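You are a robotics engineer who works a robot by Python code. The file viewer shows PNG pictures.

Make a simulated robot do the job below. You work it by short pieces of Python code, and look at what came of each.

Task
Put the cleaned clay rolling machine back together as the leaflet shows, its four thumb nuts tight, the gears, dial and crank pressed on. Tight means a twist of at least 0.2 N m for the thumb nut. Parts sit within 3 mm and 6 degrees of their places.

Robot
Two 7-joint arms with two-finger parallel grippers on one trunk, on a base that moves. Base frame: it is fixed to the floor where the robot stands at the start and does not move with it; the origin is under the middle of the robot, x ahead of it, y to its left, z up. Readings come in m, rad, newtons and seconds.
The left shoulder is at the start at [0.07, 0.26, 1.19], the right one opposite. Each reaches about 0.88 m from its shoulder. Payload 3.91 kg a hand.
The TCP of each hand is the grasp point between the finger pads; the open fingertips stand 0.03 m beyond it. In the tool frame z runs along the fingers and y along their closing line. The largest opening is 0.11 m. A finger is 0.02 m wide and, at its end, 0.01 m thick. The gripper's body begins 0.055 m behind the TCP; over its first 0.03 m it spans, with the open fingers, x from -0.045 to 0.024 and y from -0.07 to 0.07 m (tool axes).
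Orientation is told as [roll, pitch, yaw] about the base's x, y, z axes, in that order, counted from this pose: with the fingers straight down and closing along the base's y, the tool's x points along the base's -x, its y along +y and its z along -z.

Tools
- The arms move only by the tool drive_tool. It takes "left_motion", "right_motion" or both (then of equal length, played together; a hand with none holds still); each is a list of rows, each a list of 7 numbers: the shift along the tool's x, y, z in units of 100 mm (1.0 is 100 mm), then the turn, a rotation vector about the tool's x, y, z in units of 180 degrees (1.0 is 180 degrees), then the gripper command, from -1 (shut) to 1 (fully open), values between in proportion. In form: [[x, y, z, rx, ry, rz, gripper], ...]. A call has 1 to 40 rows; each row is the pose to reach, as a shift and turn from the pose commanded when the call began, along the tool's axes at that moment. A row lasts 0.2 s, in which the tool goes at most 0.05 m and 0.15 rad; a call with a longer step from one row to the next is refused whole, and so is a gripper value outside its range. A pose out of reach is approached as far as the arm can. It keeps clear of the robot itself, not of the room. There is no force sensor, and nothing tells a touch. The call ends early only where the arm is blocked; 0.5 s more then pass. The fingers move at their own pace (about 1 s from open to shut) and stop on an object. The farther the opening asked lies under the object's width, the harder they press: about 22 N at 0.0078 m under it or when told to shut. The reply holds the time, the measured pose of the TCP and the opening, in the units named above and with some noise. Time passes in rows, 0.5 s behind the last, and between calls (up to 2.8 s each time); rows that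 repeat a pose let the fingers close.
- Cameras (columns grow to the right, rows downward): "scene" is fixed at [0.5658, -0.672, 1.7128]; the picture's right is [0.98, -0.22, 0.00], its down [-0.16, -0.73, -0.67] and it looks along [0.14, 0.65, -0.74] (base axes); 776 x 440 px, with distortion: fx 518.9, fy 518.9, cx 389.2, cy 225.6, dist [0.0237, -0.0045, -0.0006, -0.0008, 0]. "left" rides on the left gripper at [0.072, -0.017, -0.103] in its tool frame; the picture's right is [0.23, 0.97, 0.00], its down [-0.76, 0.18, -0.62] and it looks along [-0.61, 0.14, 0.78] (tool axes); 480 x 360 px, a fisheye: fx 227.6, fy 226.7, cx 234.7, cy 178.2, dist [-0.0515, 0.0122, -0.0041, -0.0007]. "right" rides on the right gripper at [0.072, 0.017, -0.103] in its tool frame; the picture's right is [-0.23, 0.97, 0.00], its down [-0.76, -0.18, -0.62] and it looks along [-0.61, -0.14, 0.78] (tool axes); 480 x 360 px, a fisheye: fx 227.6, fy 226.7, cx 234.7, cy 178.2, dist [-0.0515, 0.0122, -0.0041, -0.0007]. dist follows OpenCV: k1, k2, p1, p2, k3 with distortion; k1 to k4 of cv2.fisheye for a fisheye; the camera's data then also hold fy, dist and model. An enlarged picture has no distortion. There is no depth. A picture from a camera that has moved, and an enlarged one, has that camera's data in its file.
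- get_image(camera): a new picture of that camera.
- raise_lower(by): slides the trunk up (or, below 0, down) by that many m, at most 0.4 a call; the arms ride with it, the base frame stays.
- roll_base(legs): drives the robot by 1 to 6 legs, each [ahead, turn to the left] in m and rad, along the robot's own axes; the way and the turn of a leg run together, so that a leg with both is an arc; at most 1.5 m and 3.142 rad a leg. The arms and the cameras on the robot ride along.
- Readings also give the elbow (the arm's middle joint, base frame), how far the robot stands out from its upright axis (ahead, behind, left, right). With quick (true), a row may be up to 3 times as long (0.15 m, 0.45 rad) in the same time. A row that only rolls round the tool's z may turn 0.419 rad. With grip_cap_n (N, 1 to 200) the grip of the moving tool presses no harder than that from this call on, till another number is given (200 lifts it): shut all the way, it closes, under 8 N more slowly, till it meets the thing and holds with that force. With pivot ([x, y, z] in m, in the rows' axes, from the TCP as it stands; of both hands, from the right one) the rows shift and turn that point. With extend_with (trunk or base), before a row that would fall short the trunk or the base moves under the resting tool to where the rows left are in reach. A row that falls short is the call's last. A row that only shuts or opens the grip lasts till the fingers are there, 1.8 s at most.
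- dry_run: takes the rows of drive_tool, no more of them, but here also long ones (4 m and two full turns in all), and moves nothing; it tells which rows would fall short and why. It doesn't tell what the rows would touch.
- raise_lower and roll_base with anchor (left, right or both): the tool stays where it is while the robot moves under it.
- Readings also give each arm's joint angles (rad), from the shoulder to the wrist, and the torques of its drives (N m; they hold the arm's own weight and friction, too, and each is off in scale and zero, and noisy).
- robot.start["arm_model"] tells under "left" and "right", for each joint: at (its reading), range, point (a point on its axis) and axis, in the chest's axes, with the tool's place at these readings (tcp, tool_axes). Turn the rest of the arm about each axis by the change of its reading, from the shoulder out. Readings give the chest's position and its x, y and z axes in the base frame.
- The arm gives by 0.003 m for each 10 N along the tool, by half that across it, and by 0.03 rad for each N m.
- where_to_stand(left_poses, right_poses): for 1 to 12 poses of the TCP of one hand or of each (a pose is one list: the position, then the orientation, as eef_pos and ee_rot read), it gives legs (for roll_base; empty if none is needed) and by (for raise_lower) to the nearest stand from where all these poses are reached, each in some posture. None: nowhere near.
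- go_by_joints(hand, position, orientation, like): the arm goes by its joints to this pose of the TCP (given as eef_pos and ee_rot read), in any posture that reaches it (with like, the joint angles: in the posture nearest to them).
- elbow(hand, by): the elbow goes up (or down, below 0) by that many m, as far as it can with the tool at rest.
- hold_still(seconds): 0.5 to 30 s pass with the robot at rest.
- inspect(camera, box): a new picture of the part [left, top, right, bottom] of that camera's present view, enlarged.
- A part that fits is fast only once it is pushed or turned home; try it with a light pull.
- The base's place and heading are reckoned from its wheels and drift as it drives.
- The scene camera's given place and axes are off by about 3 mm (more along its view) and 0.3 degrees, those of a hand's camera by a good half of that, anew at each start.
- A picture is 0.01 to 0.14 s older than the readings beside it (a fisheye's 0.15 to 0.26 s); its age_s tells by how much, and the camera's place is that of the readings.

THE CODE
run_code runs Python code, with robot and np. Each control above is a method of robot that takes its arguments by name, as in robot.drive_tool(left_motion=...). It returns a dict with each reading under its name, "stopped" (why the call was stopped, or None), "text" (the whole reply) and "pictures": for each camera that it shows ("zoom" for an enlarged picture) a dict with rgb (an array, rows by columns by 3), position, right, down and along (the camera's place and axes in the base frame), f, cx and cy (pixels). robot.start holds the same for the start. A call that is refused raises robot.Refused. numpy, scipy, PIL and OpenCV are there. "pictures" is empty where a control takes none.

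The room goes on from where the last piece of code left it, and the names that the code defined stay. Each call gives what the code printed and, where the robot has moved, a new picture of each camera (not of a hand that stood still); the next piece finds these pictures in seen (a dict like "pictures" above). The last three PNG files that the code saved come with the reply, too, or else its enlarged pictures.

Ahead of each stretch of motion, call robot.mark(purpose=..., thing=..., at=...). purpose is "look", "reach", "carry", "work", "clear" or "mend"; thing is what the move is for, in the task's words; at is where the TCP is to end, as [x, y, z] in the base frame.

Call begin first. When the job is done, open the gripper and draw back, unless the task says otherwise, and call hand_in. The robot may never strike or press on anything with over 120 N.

Request:
begin()

```text
The code runs in /workdir/runs/start0.
time: 0.0
left_eef_pos: [0.6037, 0.207, 1.0948]
left_ee_rot: [0.0, 0.0, 0.0]
left_gripper_width: 0.1099
left_joint angles: [2.075, 0.293, -1.997, 1.286, -1.459, 0.536, 2.489]
left_joint torques: [23.93, 0.1, 5.91, -2.72, 0.05, -0.2, -0.04]
left_elbow: [0.3991, 0.3428, 1.3561]
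right_eef_pos: [0.3444, -0.1759, 1.1224]
right_ee_rot: [0.0, 0.0, 0.0]
right_gripper_width: 0.1099
right_joint angles: [2.126, 0.525, -1.403, 2.436, -1.459, 0.646, -2.721]
right_joint torques: [15.1, -1.16, 4.82, -4.61, 0.15, 0.08, -0.04]
right_elbow: [0.3557, -0.42, 1.3763]
trunk travel left (down, up): [-0.7, 0.24]
robot x, y, heading: [-0.0011, -0.0017, -0.003]
stands out: [0.657, 0.284, 0.424, 0.493]
chest position: [-0.0, 0.0002, 1.1893]
chest axes: [[1.0, 0.0, -0.0002], [0.0, 1.0, 0.0], [0.0002, 0.0, 1.0]]
at 0 s; pictures: scene, right, left
```

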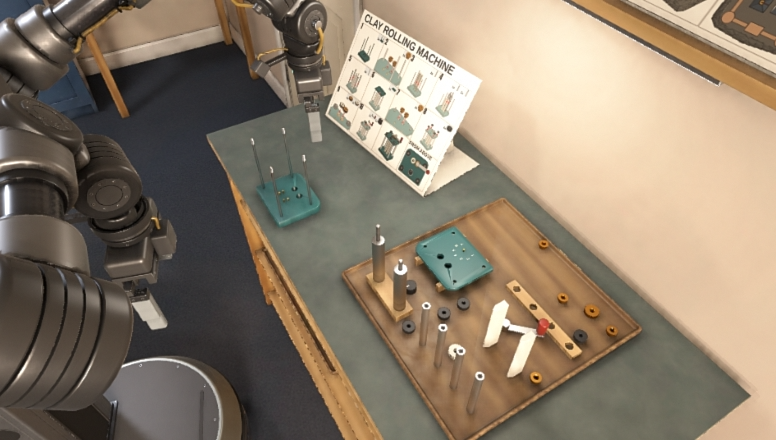

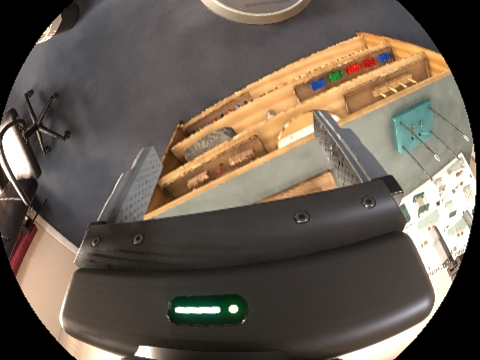

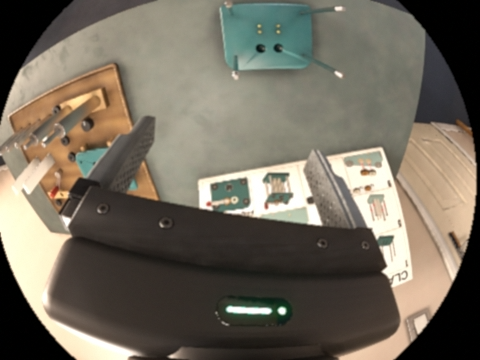

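```python
from PIL import Image
print(robot.start.keys())
print(robot.start['arm_model'])
r=robot.inspect(camera='scene',box=[320,0,490,200])
p=r['pictures']['zoom']; print({k:(v if k!='rgb' else v.shape) for k,v in p.items()})
print(r['text'])
r=robot.inspect(camera='scene',box=[340,190,650,440])
r=robot.inspect(camera='scene',box=[230,115,340,235])
```

```text
dict_keys(['stopped', 'text', 'time', 'left_eef_pos', 'left_ee_rot', 'left_gripper_width', 'left_joint angles', 'left_joint torques', 'left_elbow', 'right_eef_pos', 'right_ee_rot', 'right_gripper_width', 'right_joint angles', 'right_joint torques', 'right_elbow', 'trunk travel left (down, up)', 'robot x, y, heading', 'stands out', 'chest position', 'chest axes', 'pictures', 'arm_model'])
{'left': {'at': [2.07589, 0.29287, -1.99666, 1.28543, -1.45997, 0.53564, 2.48901], 'range': [[-1.15192, 2.96706], [-0.40143, 2.56563], [-2.56563, 2.56563], [0.03491, 2.51327], [-1.46608, 1.46608], [-2.00713, 2.00713], [-3.00197, 3.00197]], 'point': [[0.0698, 0.1878, 0.0001], [0.0698, 0.2602, 0.0001], [0.1649, 0.2929, 0.0527], [0.4001, 0.3424, 0.1682], [0.5718, 0.1832, 0.1621], [0.6033, 0.2072, 0.0955], [0.6033, 0.2072, 0.0405]], 'axis': [[0.0, -1.0, 0.0], [-0.4841, 0.0, 0.875], [-0.8378, -0.2886, -0.4635], [0.3365, 0.3955, -0.8546], [-0.6829, -0.5224, -0.5106], [-0.6072, 0.7945, -0.0009], [-0.0008, 0.0005, 1.0]], 'slides': [False, False, False, False, False, False, False], 'tcp': [0.6034, 0.2072, -0.0945], 'tool_axes': [[-1.0, 0.0, -0.0008], [0.0, 1.0, -0.0005], [0.0008, -0.0005, -1.0]]}, 'right': {'at': [2.12668, 0.52552, -1.40272, 2.43683, -1.45997, 0.64525, -2.72114], 'range': [[-1.15192, 2.96706], [-0.40143, 2.56563], [-2.56563, 2.56563], [0.03491, 2.51327], [-1.46608, 1.46608], [-2.00713, 2.00713], [-3.00197, 3.00197]], 'point':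 [[0.0698, -0.1878, 0.0001], [0.0698, -0.2601, 0.0001], [0.1532, -0.3171, 0.0519], [0.3581, -0.4235, 0.1854], [0.3007, -0.1965, 0.184], [0.3433, -0.1773, 0.1221], [0.3434, -0.1772, 0.0671]], 'axis': [[0.0, -1.0, 0.0], [0.5278, 0.0, -0.8494], [0.7348, -0.5016, 0.4566], [-0.5916, -0.1447, 0.7931], [0.7288, 0.3247, 0.6029], [-0.4081, 0.9129, 0.0016], [0.0011, 0.0022, -1.0]], 'slides': [False, False, False, False, False, False, False], 'tcp': [0.3435, -0.1769, -0.0679], 'tool_axes': [[-1.0, 0.0, -0.0011], [0.0, 1.0, 0.0022], [0.0011, 0.0022, -1.0]]}}
{'position': array([ 0.5658, -0.672 ,  1.7128]), 'right': array([ 0.9762, -0.2167,  0.    ]), 'down': array([-0.1611, -0.726 , -0.6685]), 'along': array([ 0.1448,  0.6526, -0.7437]), 'f': 1154.3, 'cx': 352.7, 'cy': 499.3, 'age_s': 0.059, 'rgb': (443, 776, 3)}
2.22 times; it has an f, cx and cy of its own
at 0 s; pictures: 002_zoom.png, 003_zoom.png, 004_zoom.png
```

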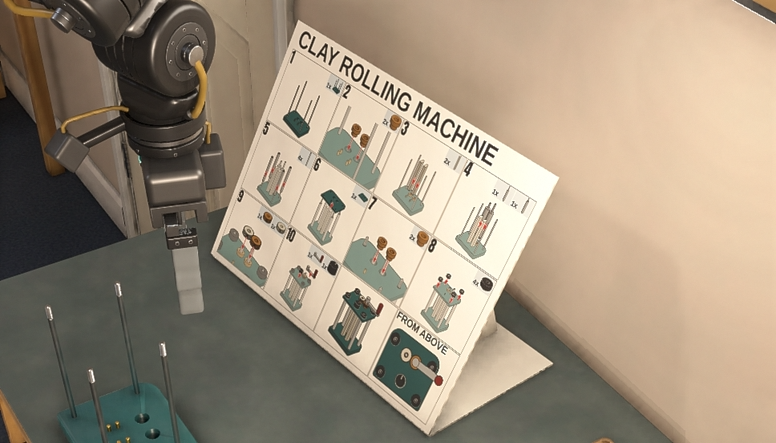

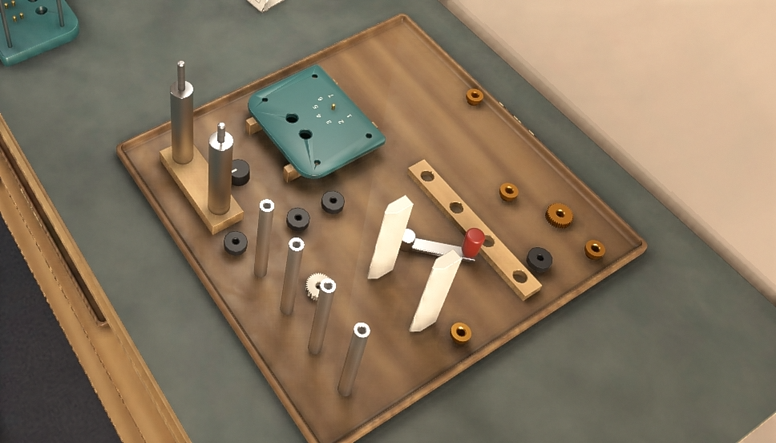

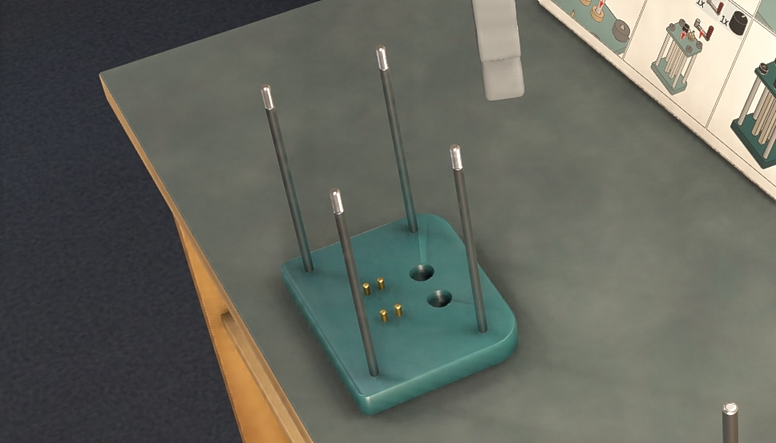

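```python
import cv2, pickle, os
def zoom(cam,box):
    r=robot.inspect(camera=cam,box=[int(b) for b in box]); return r['pictures']['zoom']
def save(name,rgb): Image.fromarray(np.ascontiguousarray(rgb)).save(name)
def ray(p,u,v):
    d=p['along']+p['right']*(u-p['cx'])/p['f']+p['down']*(v-p['cy'])/p['f']; return d/np.linalg.norm(d)
def proj(p,X):
    d=np.asarray(X)-p['position']; z=d@p['along']
    return np.stack([p['cx']+p['f']*(d@p['right'])/z,p['cy']+p['f']*(d@p['down'])/z],-1)
def onz(p,u,v,z):
    d=ray(p,u,v); return p['position']+d*(z-p['position'][2])/d[2]
z0=zoom('scene',[320,0,490,200])
cs=[(299,20),(558,178),(430,436),(211,255)]
rays=[ray(z0,*c) for c in cs]
tiles=[]
for cy in (45,105,165):
  for cx in (385,440):
    tiles.append(zoom('scene',[cx-60,cy-34,cx+60,cy+34]))
print([ (t['f'],t['cx'],t['cy'],t['rgb'].shape) for t in tiles])
# compose rectified
W,H=1600,1300
src=np.float32([[ (r@z0['right'])/(r@z0['along']), (r@z0['down'])/(r@z0['along'])] for r in rays])
Hm=cv2.getPerspectiveTransform(np.float32([[0,0],[W,0],[W,H],[0,H]]),src)
gx,gy=np.meshgrid(np.arange(W),np.arange(H))
q=np.stack([gx,gy,np.ones_like(gx)],-1)@Hm.T; q=q[...,:2]/q[...,2:]
acc=np.zeros((H,W,3));ws=np.zeros((H,W,1))
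for t in tiles:
    mx=(q[...,0]*t['f']+t['cx']).astype(np.float32);my=(q[...,1]*t['f']+t['cy']).astype(np.float32)
    im=cv2.remap(t['rgb'],mx,my,cv2.INTER_CUBIC)
    m=((mx>1)&(my>1)&(mx<t['rgb'].shape[1]-2)&(my<t['rgb'].shape[0]-2))[...,None]
    acc+=im*m;ws+=m
leaf=(acc/np.maximum(ws,1)).astype(np.uint8)
save('leaf.png',leaf)
```

```text
[(3365.4, 414.8, 1387.8, (443, 776, 3)), (3363.1, 59.4, 1386.8, (443, 776, 3)), (3358.4, 414.9, 1000.0, (443, 776, 3)), (3360.8, 59.3, 1000.4, (443, 776, 3)), (3358.4, 414.9, 613.2, (443, 776, 3)), (3358.4, 59.3, 612.8, (443, 776, 3))]
at 0 s; pictures: leaf.png
```

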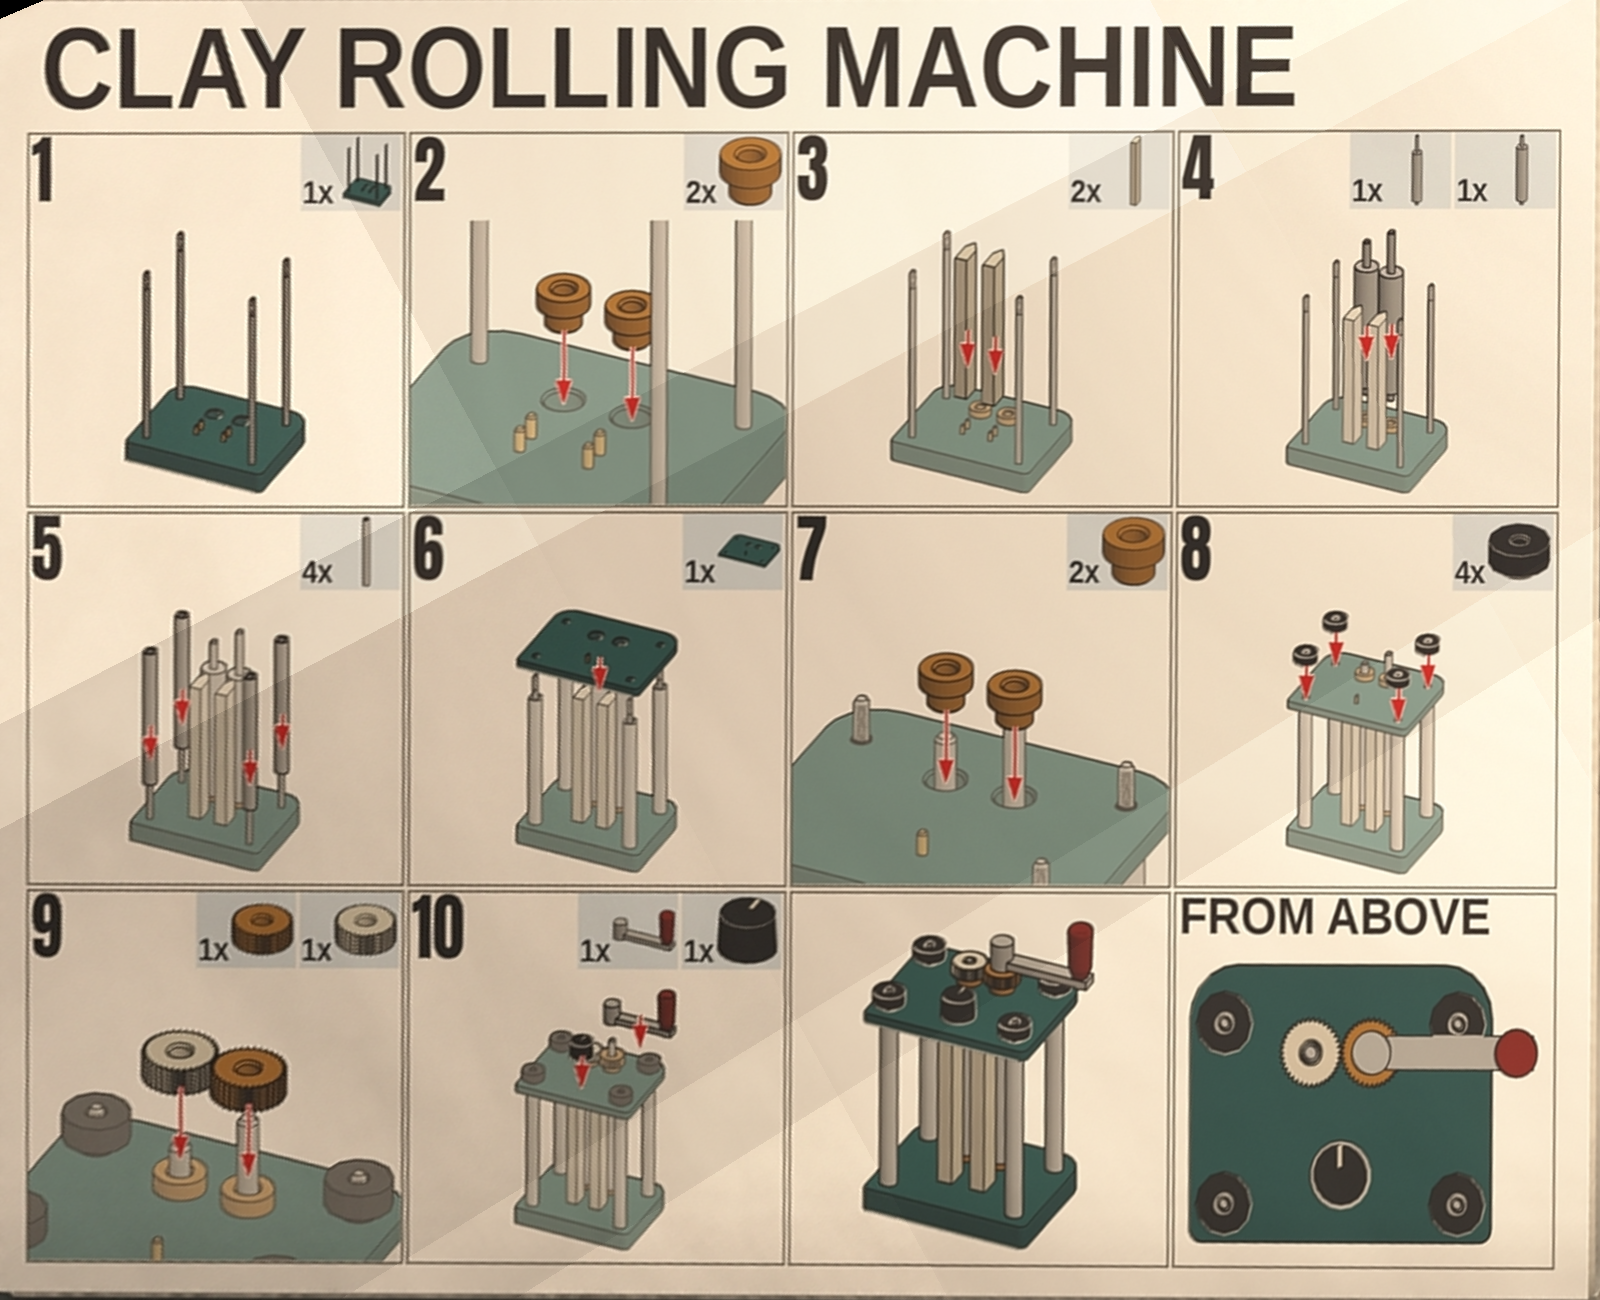

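```python
Z={}
def sz(name,cx,cy,w=124):
    h=w*443/776
    p=zoom('scene',[cx-w/2,cy-h/2,cx+w/2,cy+h/2]); Z[name]=p; return p
def tile(names,fn,cols=2):
    ims=[Z[n]['rgb'] for n in names]
    h=max(i.shape[0] for i in ims);w=max(i.shape[1] for i in ims)
    rows=(len(ims)+cols-1)//cols
    out=np.zeros((h*rows,w*cols,3),np.uint8)
    for k,i in enumerate(ims): out[(k//cols)*h:(k//cols)*h+i.shape[0],(k%cols)*w:(k%cols)*w+i.shape[1]]=i
    save(fn,out)
def big(cx,cy,w,h,s=6.0,cam='scene'):
    # mosaic of zooms in one virtual pinhole
    ref=None; ts=[]
    nx=int(np.ceil(w/110)); ny=int(np.ceil(h/60))
    for j in range(ny):
        for i in range(nx):
            x=cx+(i-(nx-1)/2)*110; y=cy+(j-(ny-1)/2)*60
            x=np.clip(x,62,714);y=np.clip(y,36,404)
            ts.append(zoom(cam,[x-62,y-35,x+62,y+35]))
    sc=robot.start['pictures'][cam]
    K=np.array([[518.9,0,389.2],[0,518.9,225.6],[0,0,1]])
    n=cv2.undistortPoints(np.array([[[cx,cy]]],float),K,np.array([0.0237,-0.0045,-0.0006,-0.0008,0]))[0,0]
    f=518.9*s;W=int(w*s);H=int(h*s)
    P=dict(ts[0]);P['f']=f;P['cx']=W/2-n[0]*f;P['cy']=H/2-n[1]*f
    gx,gy=np.meshgrid(np.arange(W),np.arange(H));qx=(gx-P['cx'])/f;qy=(gy-P['cy'])/f
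    acc=np.zeros((H,W,3));ws=np.zeros((H,W,1))
    for t in ts:
        mx=(qx*t['f']+t['cx']).astype(np.float32);my=(qy*t['f']+t['cy']).astype(np.float32)
        im=cv2.remap(t['rgb'],mx,my,cv2.INTER_CUBIC)
        m=np.clip(np.minimum(np.minimum(mx-1,my-1),np.minimum(t['rgb'].shape[1]-2-mx,t['rgb'].shape[0]-2-my)),0,30)[...,None]
        acc+=im*m;ws+=m
    P['rgb']=(acc/np.maximum(ws,1e-6)).astype(np.uint8)
    return P
A=big(430,275,190,130,7); save('A.png',A['rgb'])
B=big(540,335,190,140,7); save('B.png',B['rgb'])
C=big(450,360,130,130,7); save('C.png',C['rgb'])
```

```text
at 0 s; pictures: A.png, B.png, C.png
```

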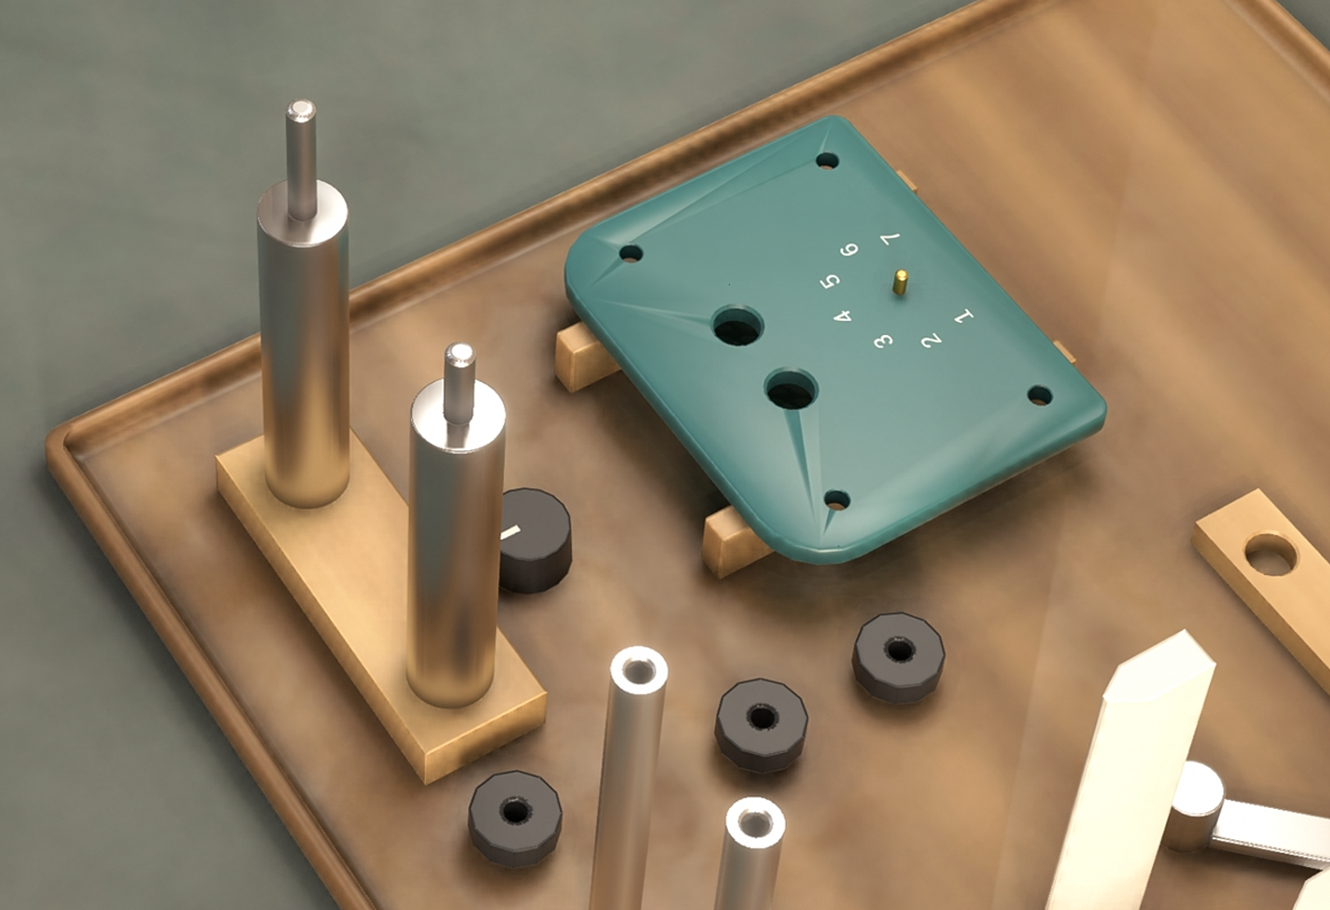

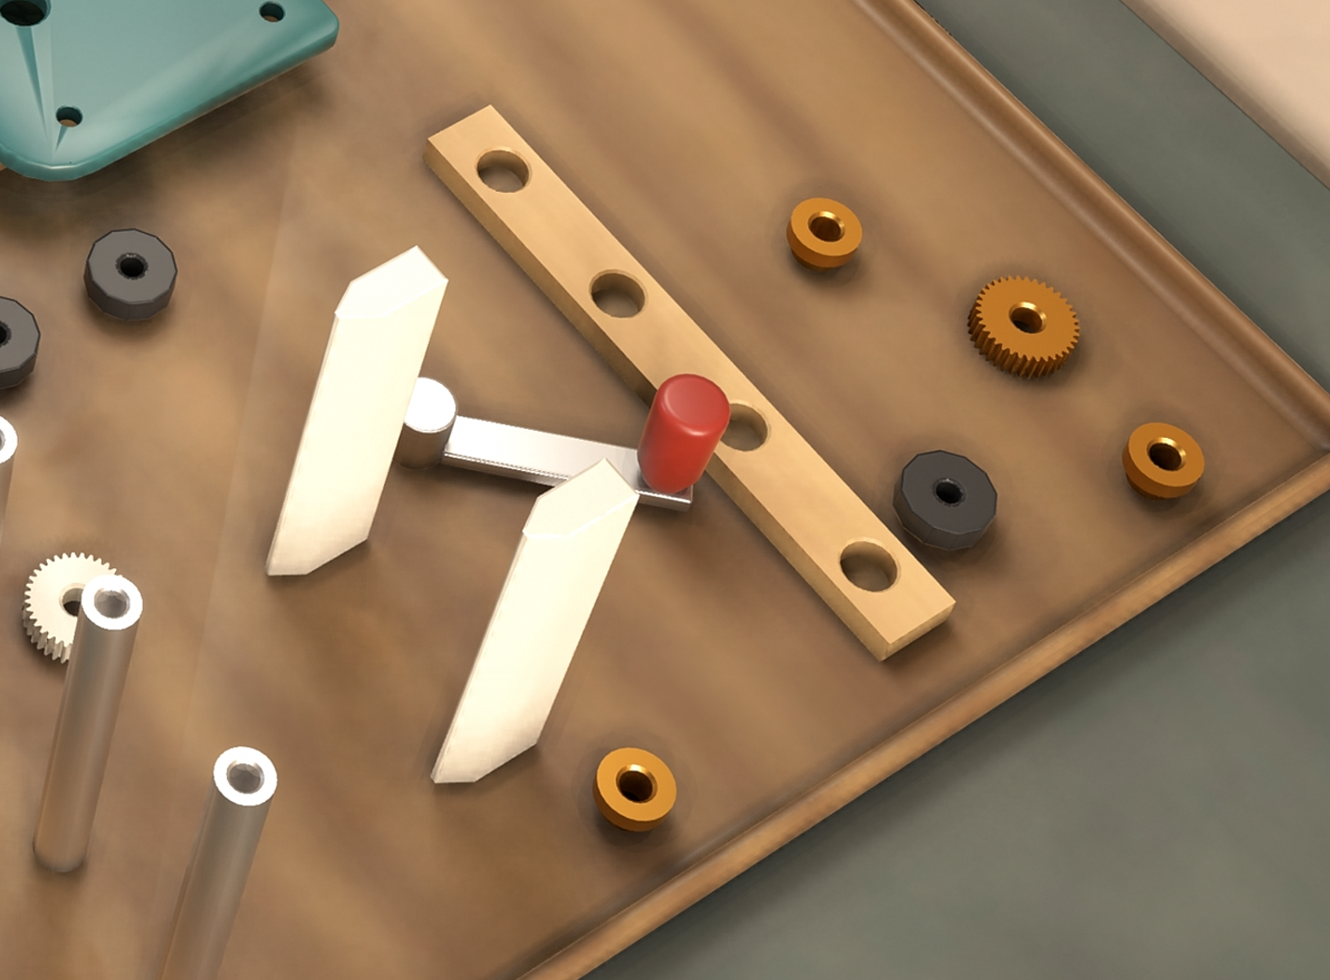

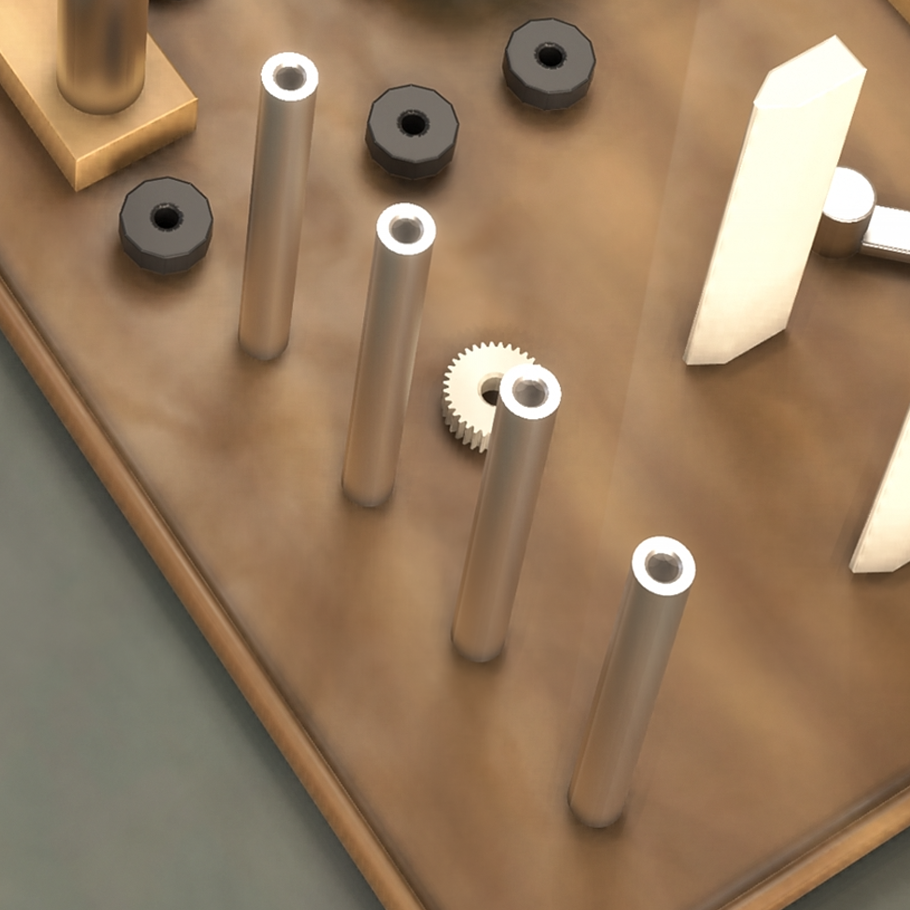

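```python
D=big(288,177,100,120,8); save('D.png',D['rgb'])
L0=zoom('left',[205,0,365,100]); save('L0.png',L0['rgb'])
R0=zoom('right',[375,85,480,175]); save('R0.png',R0['rgb'])
for p in (D,L0,R0): print({k:(v if k!='rgb' else v.shape) for k,v in p.items()})
print({k:(v if k!='rgb' else v.shape) for k,v in robot.start['pictures']['left'].items()})
```

```text
{'position': array([ 0.5658, -0.672 ,  1.7128]), 'right': array([ 0.9762, -0.2167,  0.    ]), 'down': array([-0.1611, -0.726 , -0.6685]), 'along': array([ 0.1448,  0.6526, -0.7437]), 'f': 4151.2, 'cx': np.float64(1208.2170625286872), 'cy': np.float64(868.09413627904), 'age_s': 0.059, 'rgb': (960, 800, 3)}
{'position': array([0.5308, 0.1901, 1.1985]), 'right': array([-0.2279,  0.9737, -0.    ]), 'down': array([0.7611, 0.1781, 0.6237]), 'along': array([ 0.6072,  0.1421, -0.7818]), 'f': 423.6, 'cx': 74.6, 'cy': 595.2, 'age_s': 0.202, 'rgb': (480, 480, 3)}
{'position': array([ 0.271 , -0.1605,  1.2247]), 'right': array([0.2259, 0.9741, 0.0024]), 'down': array([ 0.7618, -0.1782,  0.6229]), 'along': array([ 0.6073, -0.1389, -0.7822]), 'f': 225.6, 'cx': -3.9, 'cy': 483.6, 'age_s': 0.235, 'rgb': (480, 480, 3)}
{'position': array([0.5308, 0.1901, 1.1985]), 'right': array([-0.2279,  0.9737, -0.    ]), 'down': array([0.7611, 0.1781, 0.6237]), 'along': array([ 0.6072,  0.1421, -0.7818]), 'f': 227.6, 'cx': 234.7, 'cy': 178.2, 'fy': 226.7, 'dist': array([-0.0515,  0.0122, -0.0041, -0.0007]), 'model': 'fisheye', 'age_s': 0.202, 'rgb': (360, 480, 3)}
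at 0 s; pictures: D.png, L0.png, R0.png
```

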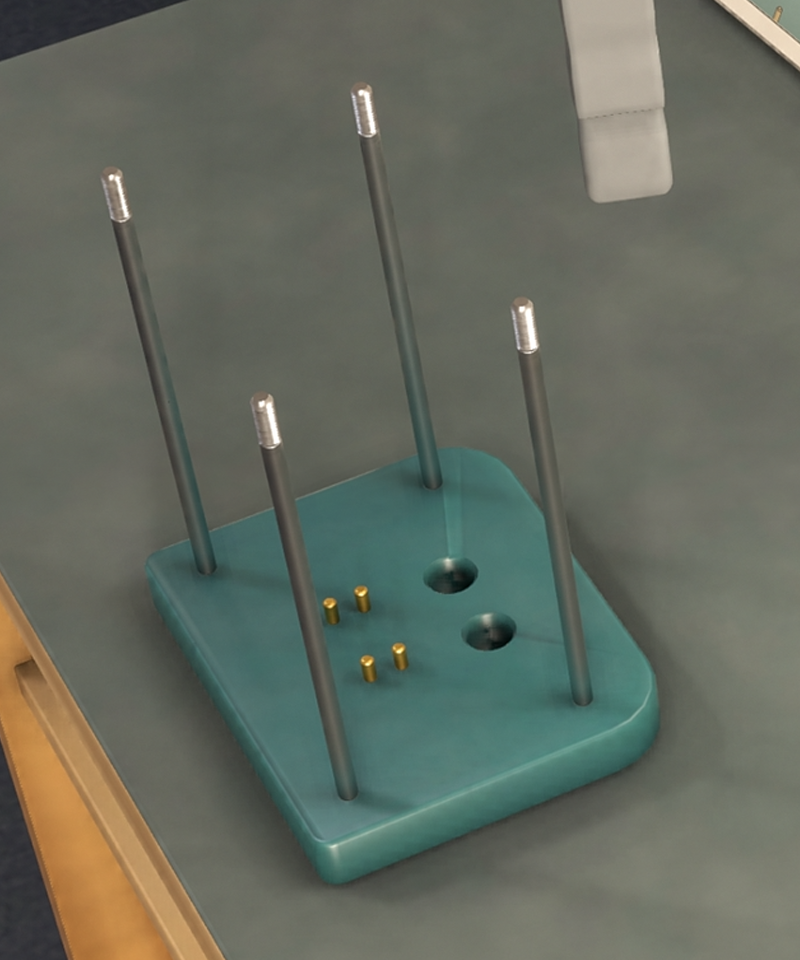

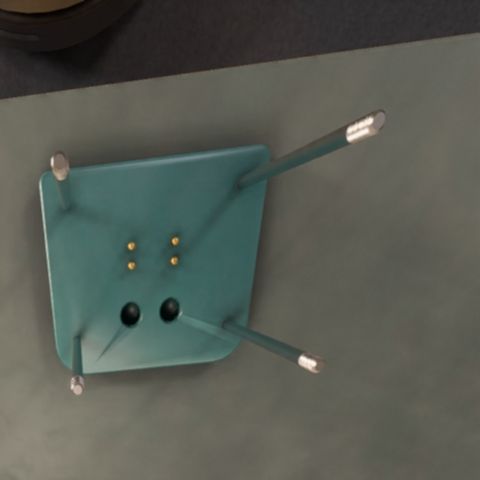

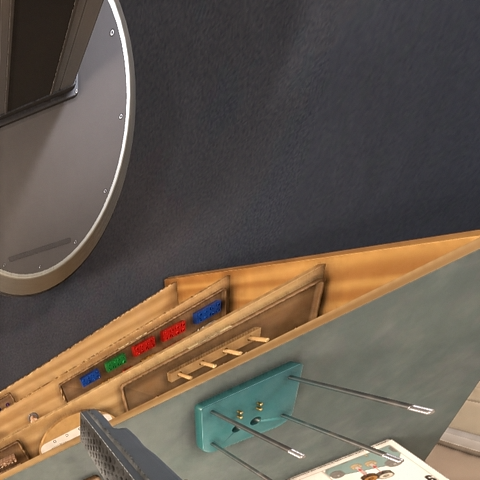

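```python
def tri(obs):
    M=np.zeros((3,3));b=np.zeros(3)
    for p,u,v in obs:
        d=ray(p,u,v);Pm=np.eye(3)-np.outer(d,d);M+=Pm;b+=Pm@p['position']
    X=np.linalg.solve(M,b)
    res=[np.linalg.norm(np.cross(X-p['position'],ray(p,u,v)))*1000 for p,u,v in obs]
    return X,np.round(res,2)
np.set_printoptions(precision=4,suppress=True,linewidth=160)
pts={'FLtop':((111,171),(379,118)),'FRtop':((262,397),(59,160)),'BLtop':((361,87),(319,367)),'BRtop':((522,302),(77,388)),
'FLb':((206,569),(243,183)),'FRb':((347,795),(66,205)),'BLb':((432,484),(229,324)),'BRb':((583,700),(77,340)),
'hL':((450,575),(170,310)),'hR':((488.5,631.5),(131,314)),
'pLf':((330.5,602),(175.5,241)),'pLb':((361.5,590),(174.5,261)),'pRf':((367.5,660),(131.5,246)),'pRb':((399.5,647),(131.5,265.5))}
for k,(a,b) in pts.items(): print(k,*tri([(D,*a),(L0,*b)]))
L1=zoom('left',[5,60,165,220]); save('L1.png',L1['rgb'])
L2=zoom('left',[235,10,305,80]); save('L2.png',L2['rgb'])
print(L2['f'],L1['f'])
```

```text
FLtop [0.4693 0.282  0.9875] [2.56 2.56]
FRtop [0.5037 0.1788 0.9881] [2.43 2.43]
BLtop [0.5403 0.3025 0.9909] [2.73 2.73]
BRtop [0.5737 0.2014 0.9898] [1.97 1.97]
FLb [0.4688 0.2838 0.8342] [3.16 3.16]
FRb [0.5035 0.1789 0.8358] [3.44 3.44]
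BLb [0.5393 0.3079 0.8344] [2.9 2.9]
BRb [0.5739 0.2023 0.8368] [2.92 2.92]
hL [0.5409 0.2623 0.8378] [2.93 2.93]
hR [0.5496 0.2362 0.8373] [2.8 2.8]
pLf [0.5052 0.2513 0.844 ] [2.92 2.92]
pLb [0.5147 0.2543 0.8443] [3. 3.]
pRf [0.5139 0.2245 0.844 ] [2.96 2.96]
pRb [0.5235 0.2275 0.8445] [2.86 2.86]
887.3 193.4
at 0 s; pictures: L1.png, L2.png
```

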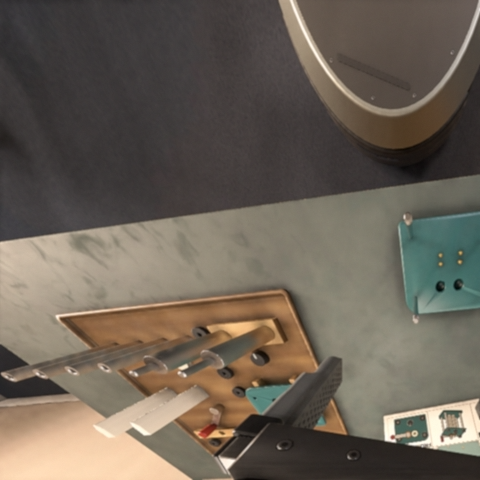

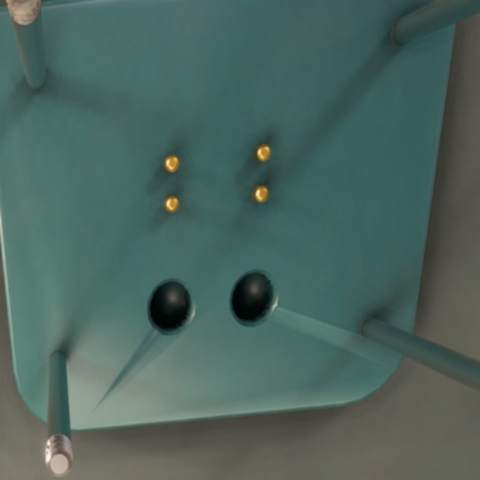

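```python
G=big(300,75,110,150,7); 
im=G['rgb'].copy()
tcp=np.array(robot.start['left_eef_pos'])
for x in np.arange(-0.06,0.11,0.02):
  for z in np.arange(-0.2,0.04,0.02):
    u=proj(G,tcp+[-x,0,-z]); cv2.circle(im,tuple(int(a) for a in u),2,(255,0,0) if abs(x)>1e-6 and abs(z)>1e-6 else (0,255,0),-1)
save('G.png',im)
G2=big(135,265,130,150,7); save('G2.png',G2['rgb'])
zt=0.820
def show(n,p,u,v,z): print(n,onz(p,u,v,z))
show('trayTL',A,50,445,0.826)
show('trayBR',B,1330,450,0.826)
for n,u,v in [('b1',825,228),('b2',1164,455),('b3',635,783),('gearB',1025,318),('nut4',947,492),('crankhub',427,403)]: show(n,B,u,v,0.832)
for n,u,v in [('nut1',515,811),('nut2',762,716),('nut3',899,650),('dial',527,525),('pl1',630,253),('pl2',827,160),('pl3',1040,395),('pl4',837,499)]: show(n,A,u,v,0.835)
for n,u,v in [('sp1',264,340),('sp2',367,483),('sp3',479,638),('sp4',596,803)]: show(n,C,u,v,0.82)
print(onz(robot.start['pictures']['scene'],544,244,0.83))
```

```text
trayTL [ 0.6114 -0.0058  0.826 ]
trayBR [ 1.1468 -0.2622  0.826 ]
b1 [ 1.0384 -0.1666  0.832 ]
b2 [ 1.0973 -0.2565  0.832 ]
b3 [ 0.9159 -0.3151  0.832 ]
gearB [ 1.0807 -0.2073  0.832 ]
nut4 [ 1.0335 -0.2541  0.832 ]
crankhub [ 0.9045 -0.1967  0.832 ]
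nut1 [ 0.7168 -0.1649  0.835 ]
nut2 [ 0.7923 -0.1502  0.835 ]
nut3 [ 0.8369 -0.1374  0.835 ]
dial [ 0.7435 -0.072   0.835 ]
pl1 [0.8003 0.022  0.835 ]
pl2 [0.8722 0.0458 0.835 ]
pl3 [ 0.9072 -0.059   0.835 ]
pl4 [ 0.8355 -0.0827  0.835 ]
sp1 [ 0.7365 -0.1996  0.82  ]
sp2 [ 0.7523 -0.2467  0.82  ]
sp3 [ 0.7685 -0.2949  0.82  ]
sp4 [ 0.7842 -0.3429  0.82  ]
[ 1.0608 -0.0253  0.83  ]
at 0 s; pictures: G.png, G2.png
```

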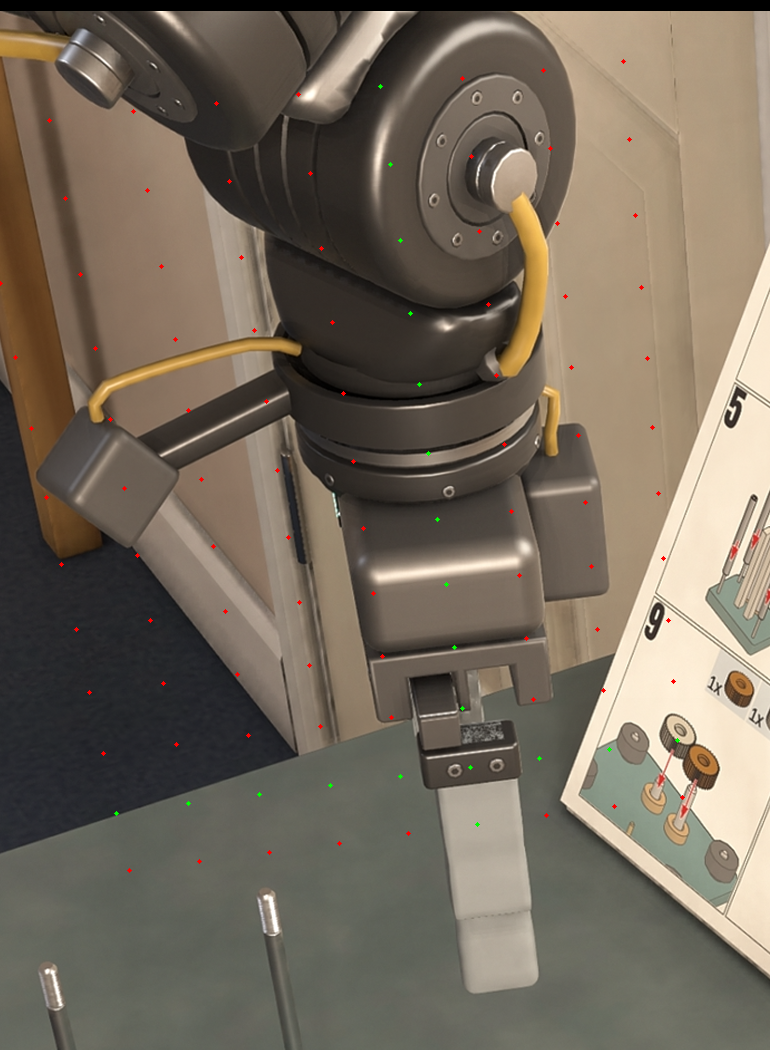

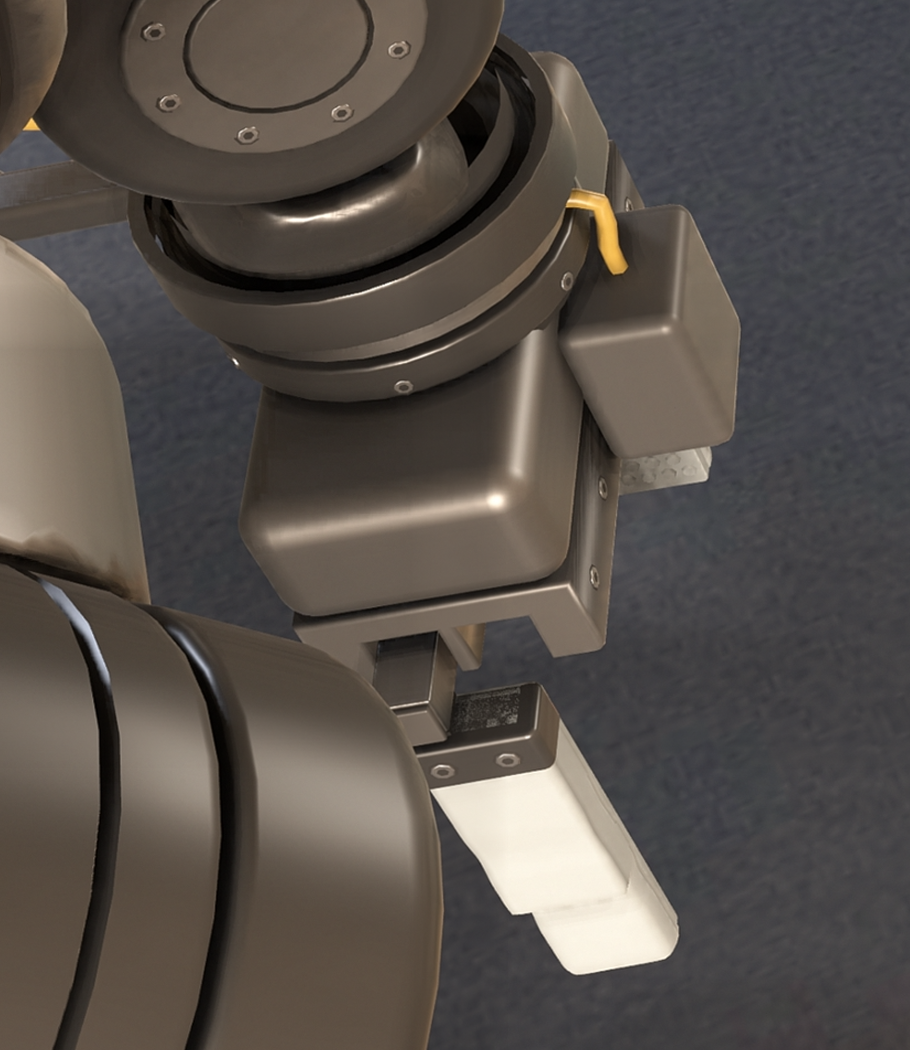

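```python
S=zoom('scene',[0,0,776,440]); print(S['f'],S['cx'],S['cy'],S['rgb'].shape)
im=cv2.resize(S['rgb'],None,fx=2,fy=2,interpolation=cv2.INTER_CUBIC)
th=np.radians(18); U=np.array([np.cos(th),np.sin(th),0]);V=np.array([-np.sin(th),np.cos(th),0])
def pl(im,pts,c,p=S,s=2):
    q=(proj(p,np.array(pts))+0.5)*s-0.5; cv2.polylines(im,[np.int32(q*16)],False,c,1,cv2.LINE_AA,4)
for r_ in (0.25,0.284,0.32):
    pl(im,[[r_*np.cos(a),r_*np.sin(a),0.15] for a in np.linspace(0,6.283,80)],(255,0,0))
for u_ in (0.45,0.475,0.5):
    pl(im,[U*u_+V*v+[0,0,0.817] for v in np.linspace(-0.7,0.5,20)],(0,255,0))
    pl(im,[U*u_+V*v+[0,0,0.0] for v in np.linspace(-0.7,0.5,20)],(0,255,255))
save('S.png',im)
R1=zoom('right',[140,0,440,220]); save('R1.png',cv2.resize(R1['rgb'],None,fx=2,fy=2,interpolation=cv2.INTER_CUBIC))
```

```text
524.0 388.4 226.6 (443, 776, 3)
at 0 s; pictures: S.png, R1.png
```

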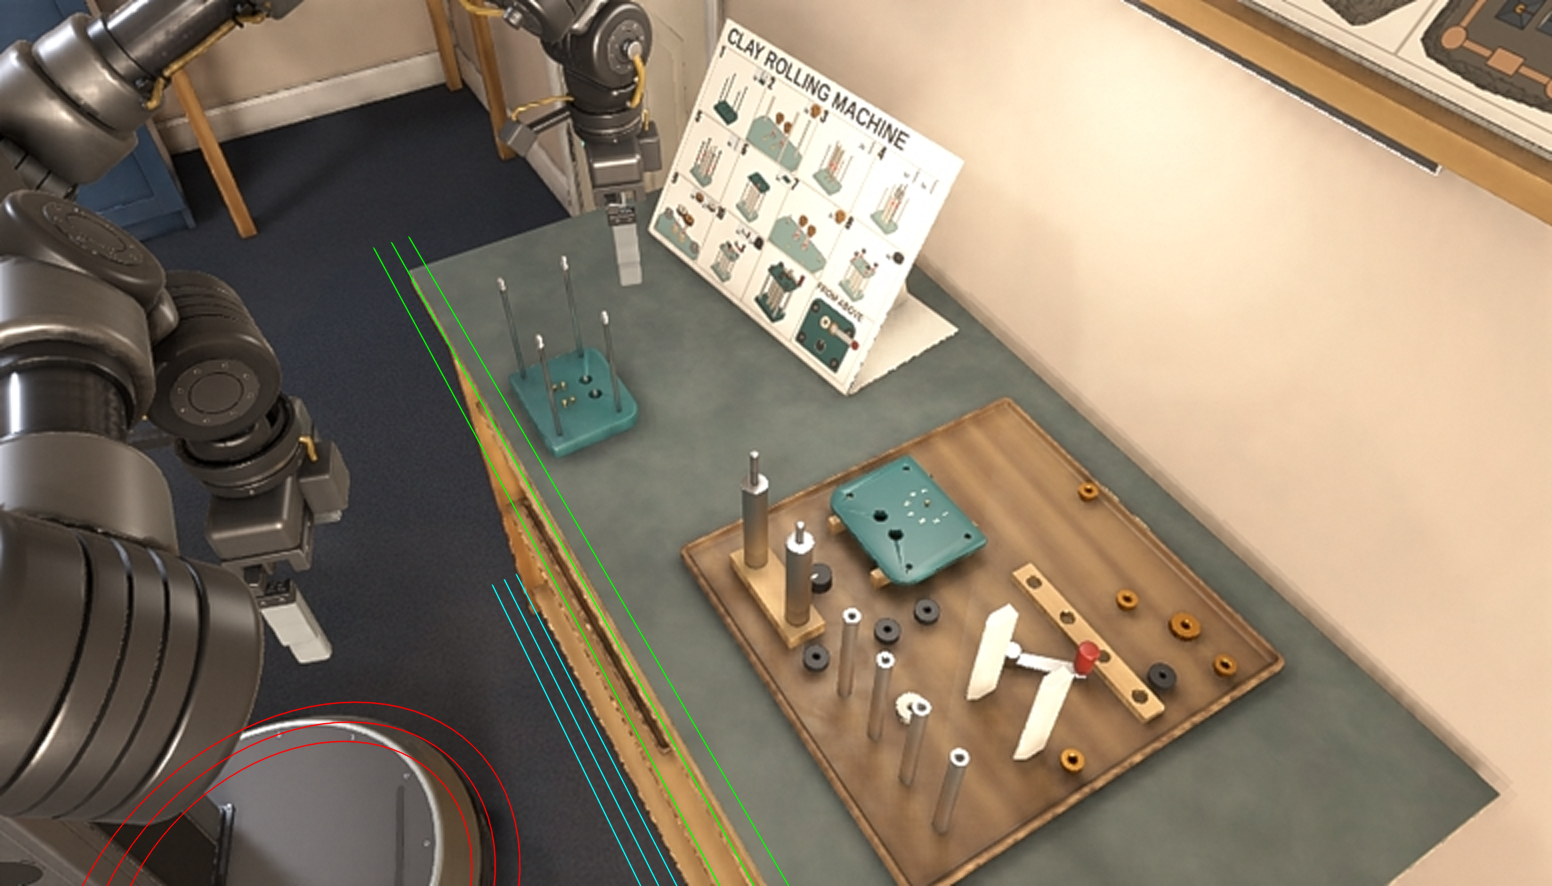

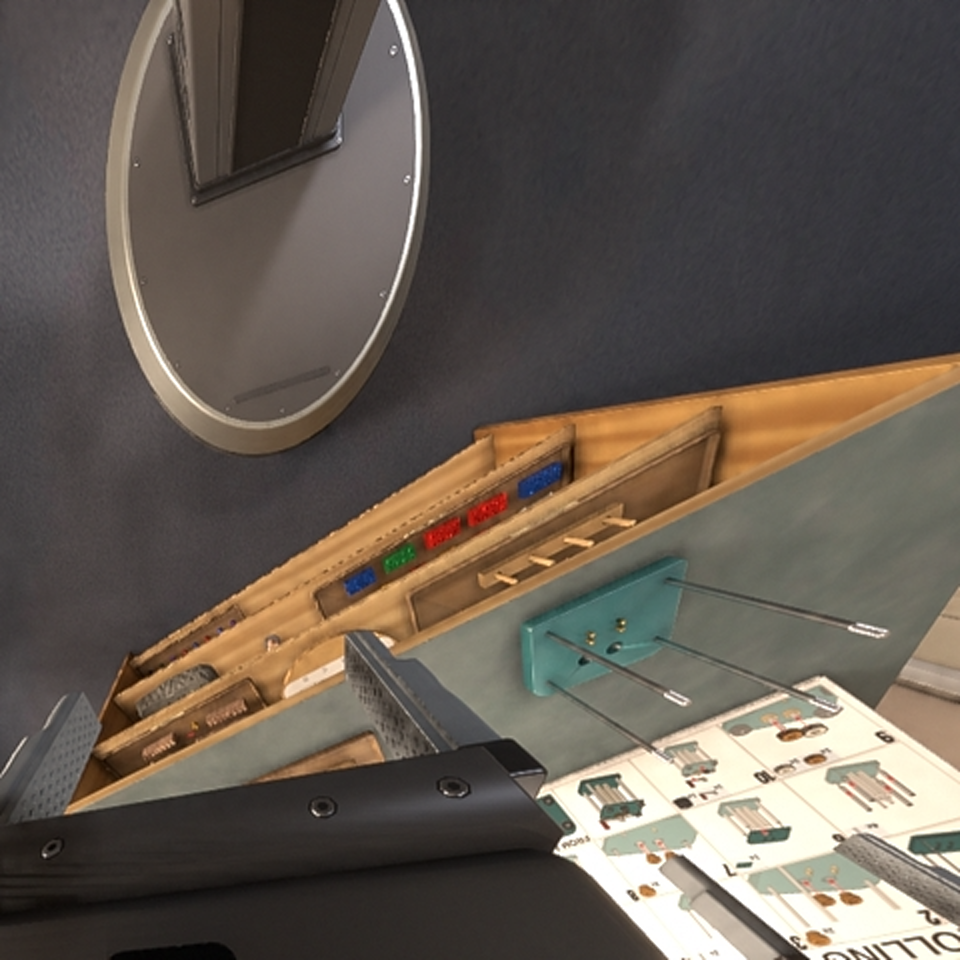

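```python
from scipy.spatial.transform import Rotation as Rot
from scipy.optimize import least_squares
AM=robot.start['arm_model']
R0m=np.diag([-1.,1,-1])
def Rz(a): return Rot.from_rotvec([0,0,a]).as_matrix()
def Ry(a): return Rot.from_rotvec([0,a,0]).as_matrix()
def Rx(a): return Rot.from_rotvec([a,0,0]).as_matrix()
def rpy2R(r): return Rot.from_euler('xyz',r).as_matrix()@R0m
def R2rpy(R): return Rot.from_matrix(R@R0m.T).as_euler('xyz')
def rod(a,t):
    K=np.array([[0,-a[2],a[1]],[a[2],0,-a[0]],[-a[1],a[0],0]]); return np.eye(3)+np.sin(t)*K+(1-np.cos(t))*K@K
MD={}
for h in AM:
    m=AM[h]; ax=np.array(m['axis']);ax/=np.linalg.norm(ax,axis=1)[:,None]
    T=np.array(m['tool_axes']).T; u_,_,vt=np.linalg.svd(T)
    MD[h]=dict(at=np.array(m['at']),rg=np.array(m['range']),pt=np.array(m['point']),ax=ax,tcp=np.array(m['tcp']),R=u_@vt)
def fk(h,q,full=False):
    m=MD[h];R=np.eye(3);t=np.zeros(3);P=[];Ax=[]
    for i in range(7):
        P.append(R@m['pt'][i]+t);Ax.append(R@m['ax'][i])
        Ri=rod(m['ax'][i],q[i]-m['at'][i]); t=t+R@(m['pt'][i]-Ri@m['pt'][i]); R=R@Ri
    p=R@m['tcp']+t;Rt=R@m['R']
    return (p,Rt,np.array(P),np.array(Ax)) if full else (p,Rt)
def ik(h,p,R,q0,it=80,mg=0.03):
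    m=MD[h];q=np.array(q0,float);lo=m['rg'][:,0]+mg;hi=m['rg'][:,1]-mg
    for k in range(it):
        pp,RR,P,Ax=fk(h,q,True)
        e=np.r_[p-pp,0.3*Rot.from_matrix(R@RR.T).as_rotvec()]
        if np.linalg.norm(e)<2e-4: break
        J=np.vstack([np.cross(Ax,pp-P).T,0.3*Ax.T])
        w=np.ones(7)
        for _ in range(3):
            Jw=J*w; dq=w*(Jw.T@np.linalg.solve(Jw@Jw.T+1e-4*np.eye(6),e))
            bad=((q<=lo+1e-6)&(dq<0))|((q>=hi-1e-6)&(dq>0))
            if not bad.any(): break
            w[bad]=0
        dq*=min(1,0.25/max(1e-9,np.abs(dq).max()))
        q=np.clip(q+dq,lo,hi)
    return q,np.linalg.norm(e)
def uv(u,v,z): return U*u+V*v+np.array([0,0,z])
def touv(p): return np.array([p@U,p@V,p[2]])
def Rdown(yaw,tilt=0): return Rz(yaw)@R0m@Ry(tilt)
tests={'b4':(1.001,-0.352,0.85),'b2':(0.964,-0.583,0.85),'gear':(0.964,-0.531,0.85),'sp4':(0.64,-0.568,0.94),'roll':(0.63,-0.27,1.0),'nut1':(0.631,-0.378,0.85),'mach':(0.594,0.07,0.87),'machhi':(0.61,0.125,1.13),'machfr':(0.533,0.015,1.13),'nutBL':(0.61,0.125,1.0)}
q0=MD['right']['at']
def evalst(u,v,hd,zc,verbose=False):
    c=uv(u,v,zc);Rb=Rz(th+hd);out={}
    for k,t in tests.items():
        p=Rb.T@(uv(*t)-c)
        best=None
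        for yaw in (0,):
            qs=q0.copy();qs[6]=-2.0
            MD['right']['rg'][6]=[-9,9]
            q,e=ik('right',p,Rb.T@Rdown(th+yaw),qs)
            MD['right']['rg'][6]=[-3.002,3.002]
        out[k]=(e,q)
        if verbose: print(k,round(e*1000,1),np.round(q,2),np.round(fk('right',q,True)[2][3][2]+zc,2))
    return max(o[0] for o in out.values())
for hd in (0,15,30,45):
  for v in (-0.05,-0.15,-0.25):
    print(hd,v,[round(1000*evalst(0.16,v,np.radians(hd),zc),1) for zc in (1.1,1.19,1.25)])
evalst(0.16,-0.15,np.radians(30),1.19,True)
```

```text
0 -0.05 [np.float64(141.9), np.float64(139.6), np.float64(145.5)]
0 -0.15 [np.float64(121.3), np.float64(140.5), np.float64(145.1)]
0 -0.25 [np.float64(213.7), np.float64(203.2), np.float64(234.5)]
15 -0.05 [np.float64(94.9), np.float64(92.9), np.float64(94.8)]
15 -0.15 [np.float64(63.8), np.float64(65.6), np.float64(71.9)]
15 -0.25 [np.float64(120.9), np.float64(113.1), np.float64(125.3)]
30 -0.05 [np.float64(307.4), np.float64(60.2), np.float64(43.6)]
30 -0.15 [np.float64(210.1), np.float64(245.9), np.float64(22.1)]
30 -0.25 [np.float64(91.4), np.float64(57.7), np.float64(26.5)]
45 -0.05 [np.float64(548.4), np.float64(450.3), np.float64(92.7)]
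45 -0.15 [np.float64(331.2), np.float64(358.0), np.float64(46.2)]
45 -0.25 [np.float64(235.6), np.float64(26.9), np.float64(21.0)]
b4 14.7 [ 1.49  0.52 -2.54  0.3  -1.    0.91 -4.08] 1.14
b2 18.3 [ 1.56  0.93 -2.54  0.49 -0.89  0.81 -4.33] 1.16
gear 1.7 [ 1.47  0.8  -2.54  0.31 -1.    0.92 -4.35] 1.14
sp4 245.9 [ 2.94  1.28 -2.54  2.48 -1.44  0.5  -3.09] 1.31
roll 5.2 [ 2.46  0.82 -2.54  2.48 -0.99  0.18 -2.76] 1.39
nut1 0.0 [ 2.03  1.27 -2.53  2.39 -1.1  -0.28 -3.2 ] 1.22
mach 0.0 [ 1.59  0.06 -1.81  1.61 -1.33  0.01 -2.63] 1.19
machhi 0.1 [ 2.15 -0.11 -1.84  1.27 -1.44  0.65 -2.85] 1.39
machfr 0.0 [ 2.14  0.16 -1.55  1.96 -1.44  0.56 -2.34] 1.4
nutBL 0.0 [ 1.87 -0.07 -1.8   1.39 -1.38  0.34 -2.74] 1.29
at 0 s; pictures: none, as the robot has not moved
```

```python
rng=np.random.default_rng(0)
def ikg(h,p,R,n=12,free7=True,seeds=()):
    sv=MD[h]['rg'].copy()
    if free7: MD[h]['rg'][6]=[-12,12]
    sols=[]
    for s in list(seeds)+[rng.uniform(sv[:,0],sv[:,1]) for _ in range(n)]:
        q,e=ik(h,p,R,s,60); sols.append((e,q))
    MD[h]['rg']=sv
    sols.sort(key=lambda x:x[0]); return sols
import time;t0=time.time()
for dz in (-0.40,-0.34,-0.28,-0.22,-0.1):
    row=[]
    for az in (-70,-35,0,45):
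        p=np.array([0.07,-0.26,dz])+0.75*np.array([np.cos(np.radians(az)),np.sin(np.radians(az)),0])
        s=ikg('right',p,R0m,4,seeds=[q0])[0]; pp,RR=fk('right',s[1]); row.append((round(np.linalg.norm(pp[:2]-[0.07,-0.26]),3),round(np.degrees(np.arccos(-RR[2,2])),1)))
    print(dz,[(float(a),float(b)) for a,b in row])
print(time.time()-t0)
for k in (['b4'],['b2'],['b4','b2','mach','sp4','roll','machhi']):
    r=robot.where_to_stand(right_poses=[list(uv(*tests[j]))+[0,0,th] for j in k]); print(k,r['text'])
```

```text
-0.4 [(0.647, 3.2), (0.671, 10.5), (0.672, 3.5), (0.638, 15.4)]
-0.34 [(0.69, 6.4), (0.68, 1.7), (0.681, 9.8), (0.586, 5.5)]
-0.28 [(0.7, 10.1), (0.688, 11.7), (0.681, 13.0), (0.603, 5.6)]
-0.22 [(0.689, 1.5), (0.694, 1.9), (0.68, 10.8), (0.612, 9.0)]
-0.1 [(0.7, 6.4), (0.691, 2.2), (0.69, 1.9), (0.606, 8.5)]
4.398960590362549
['b4'] legs: [[0.0, -0.321], [0.2372, 0.0], [0.0, 1.368]]
by: -0.1
['b2'] legs: [[0.0, -0.785], [0.4243, 0.0], [0.0, 1.833]]
by: -0.1
['b4', 'b2', 'mach', 'sp4', 'roll', 'machhi'] legs: [[0.0, -0.321], [0.2372, 0.0], [0.0, 1.368]]
by: -0.2
at 0 s; pictures: scene
```

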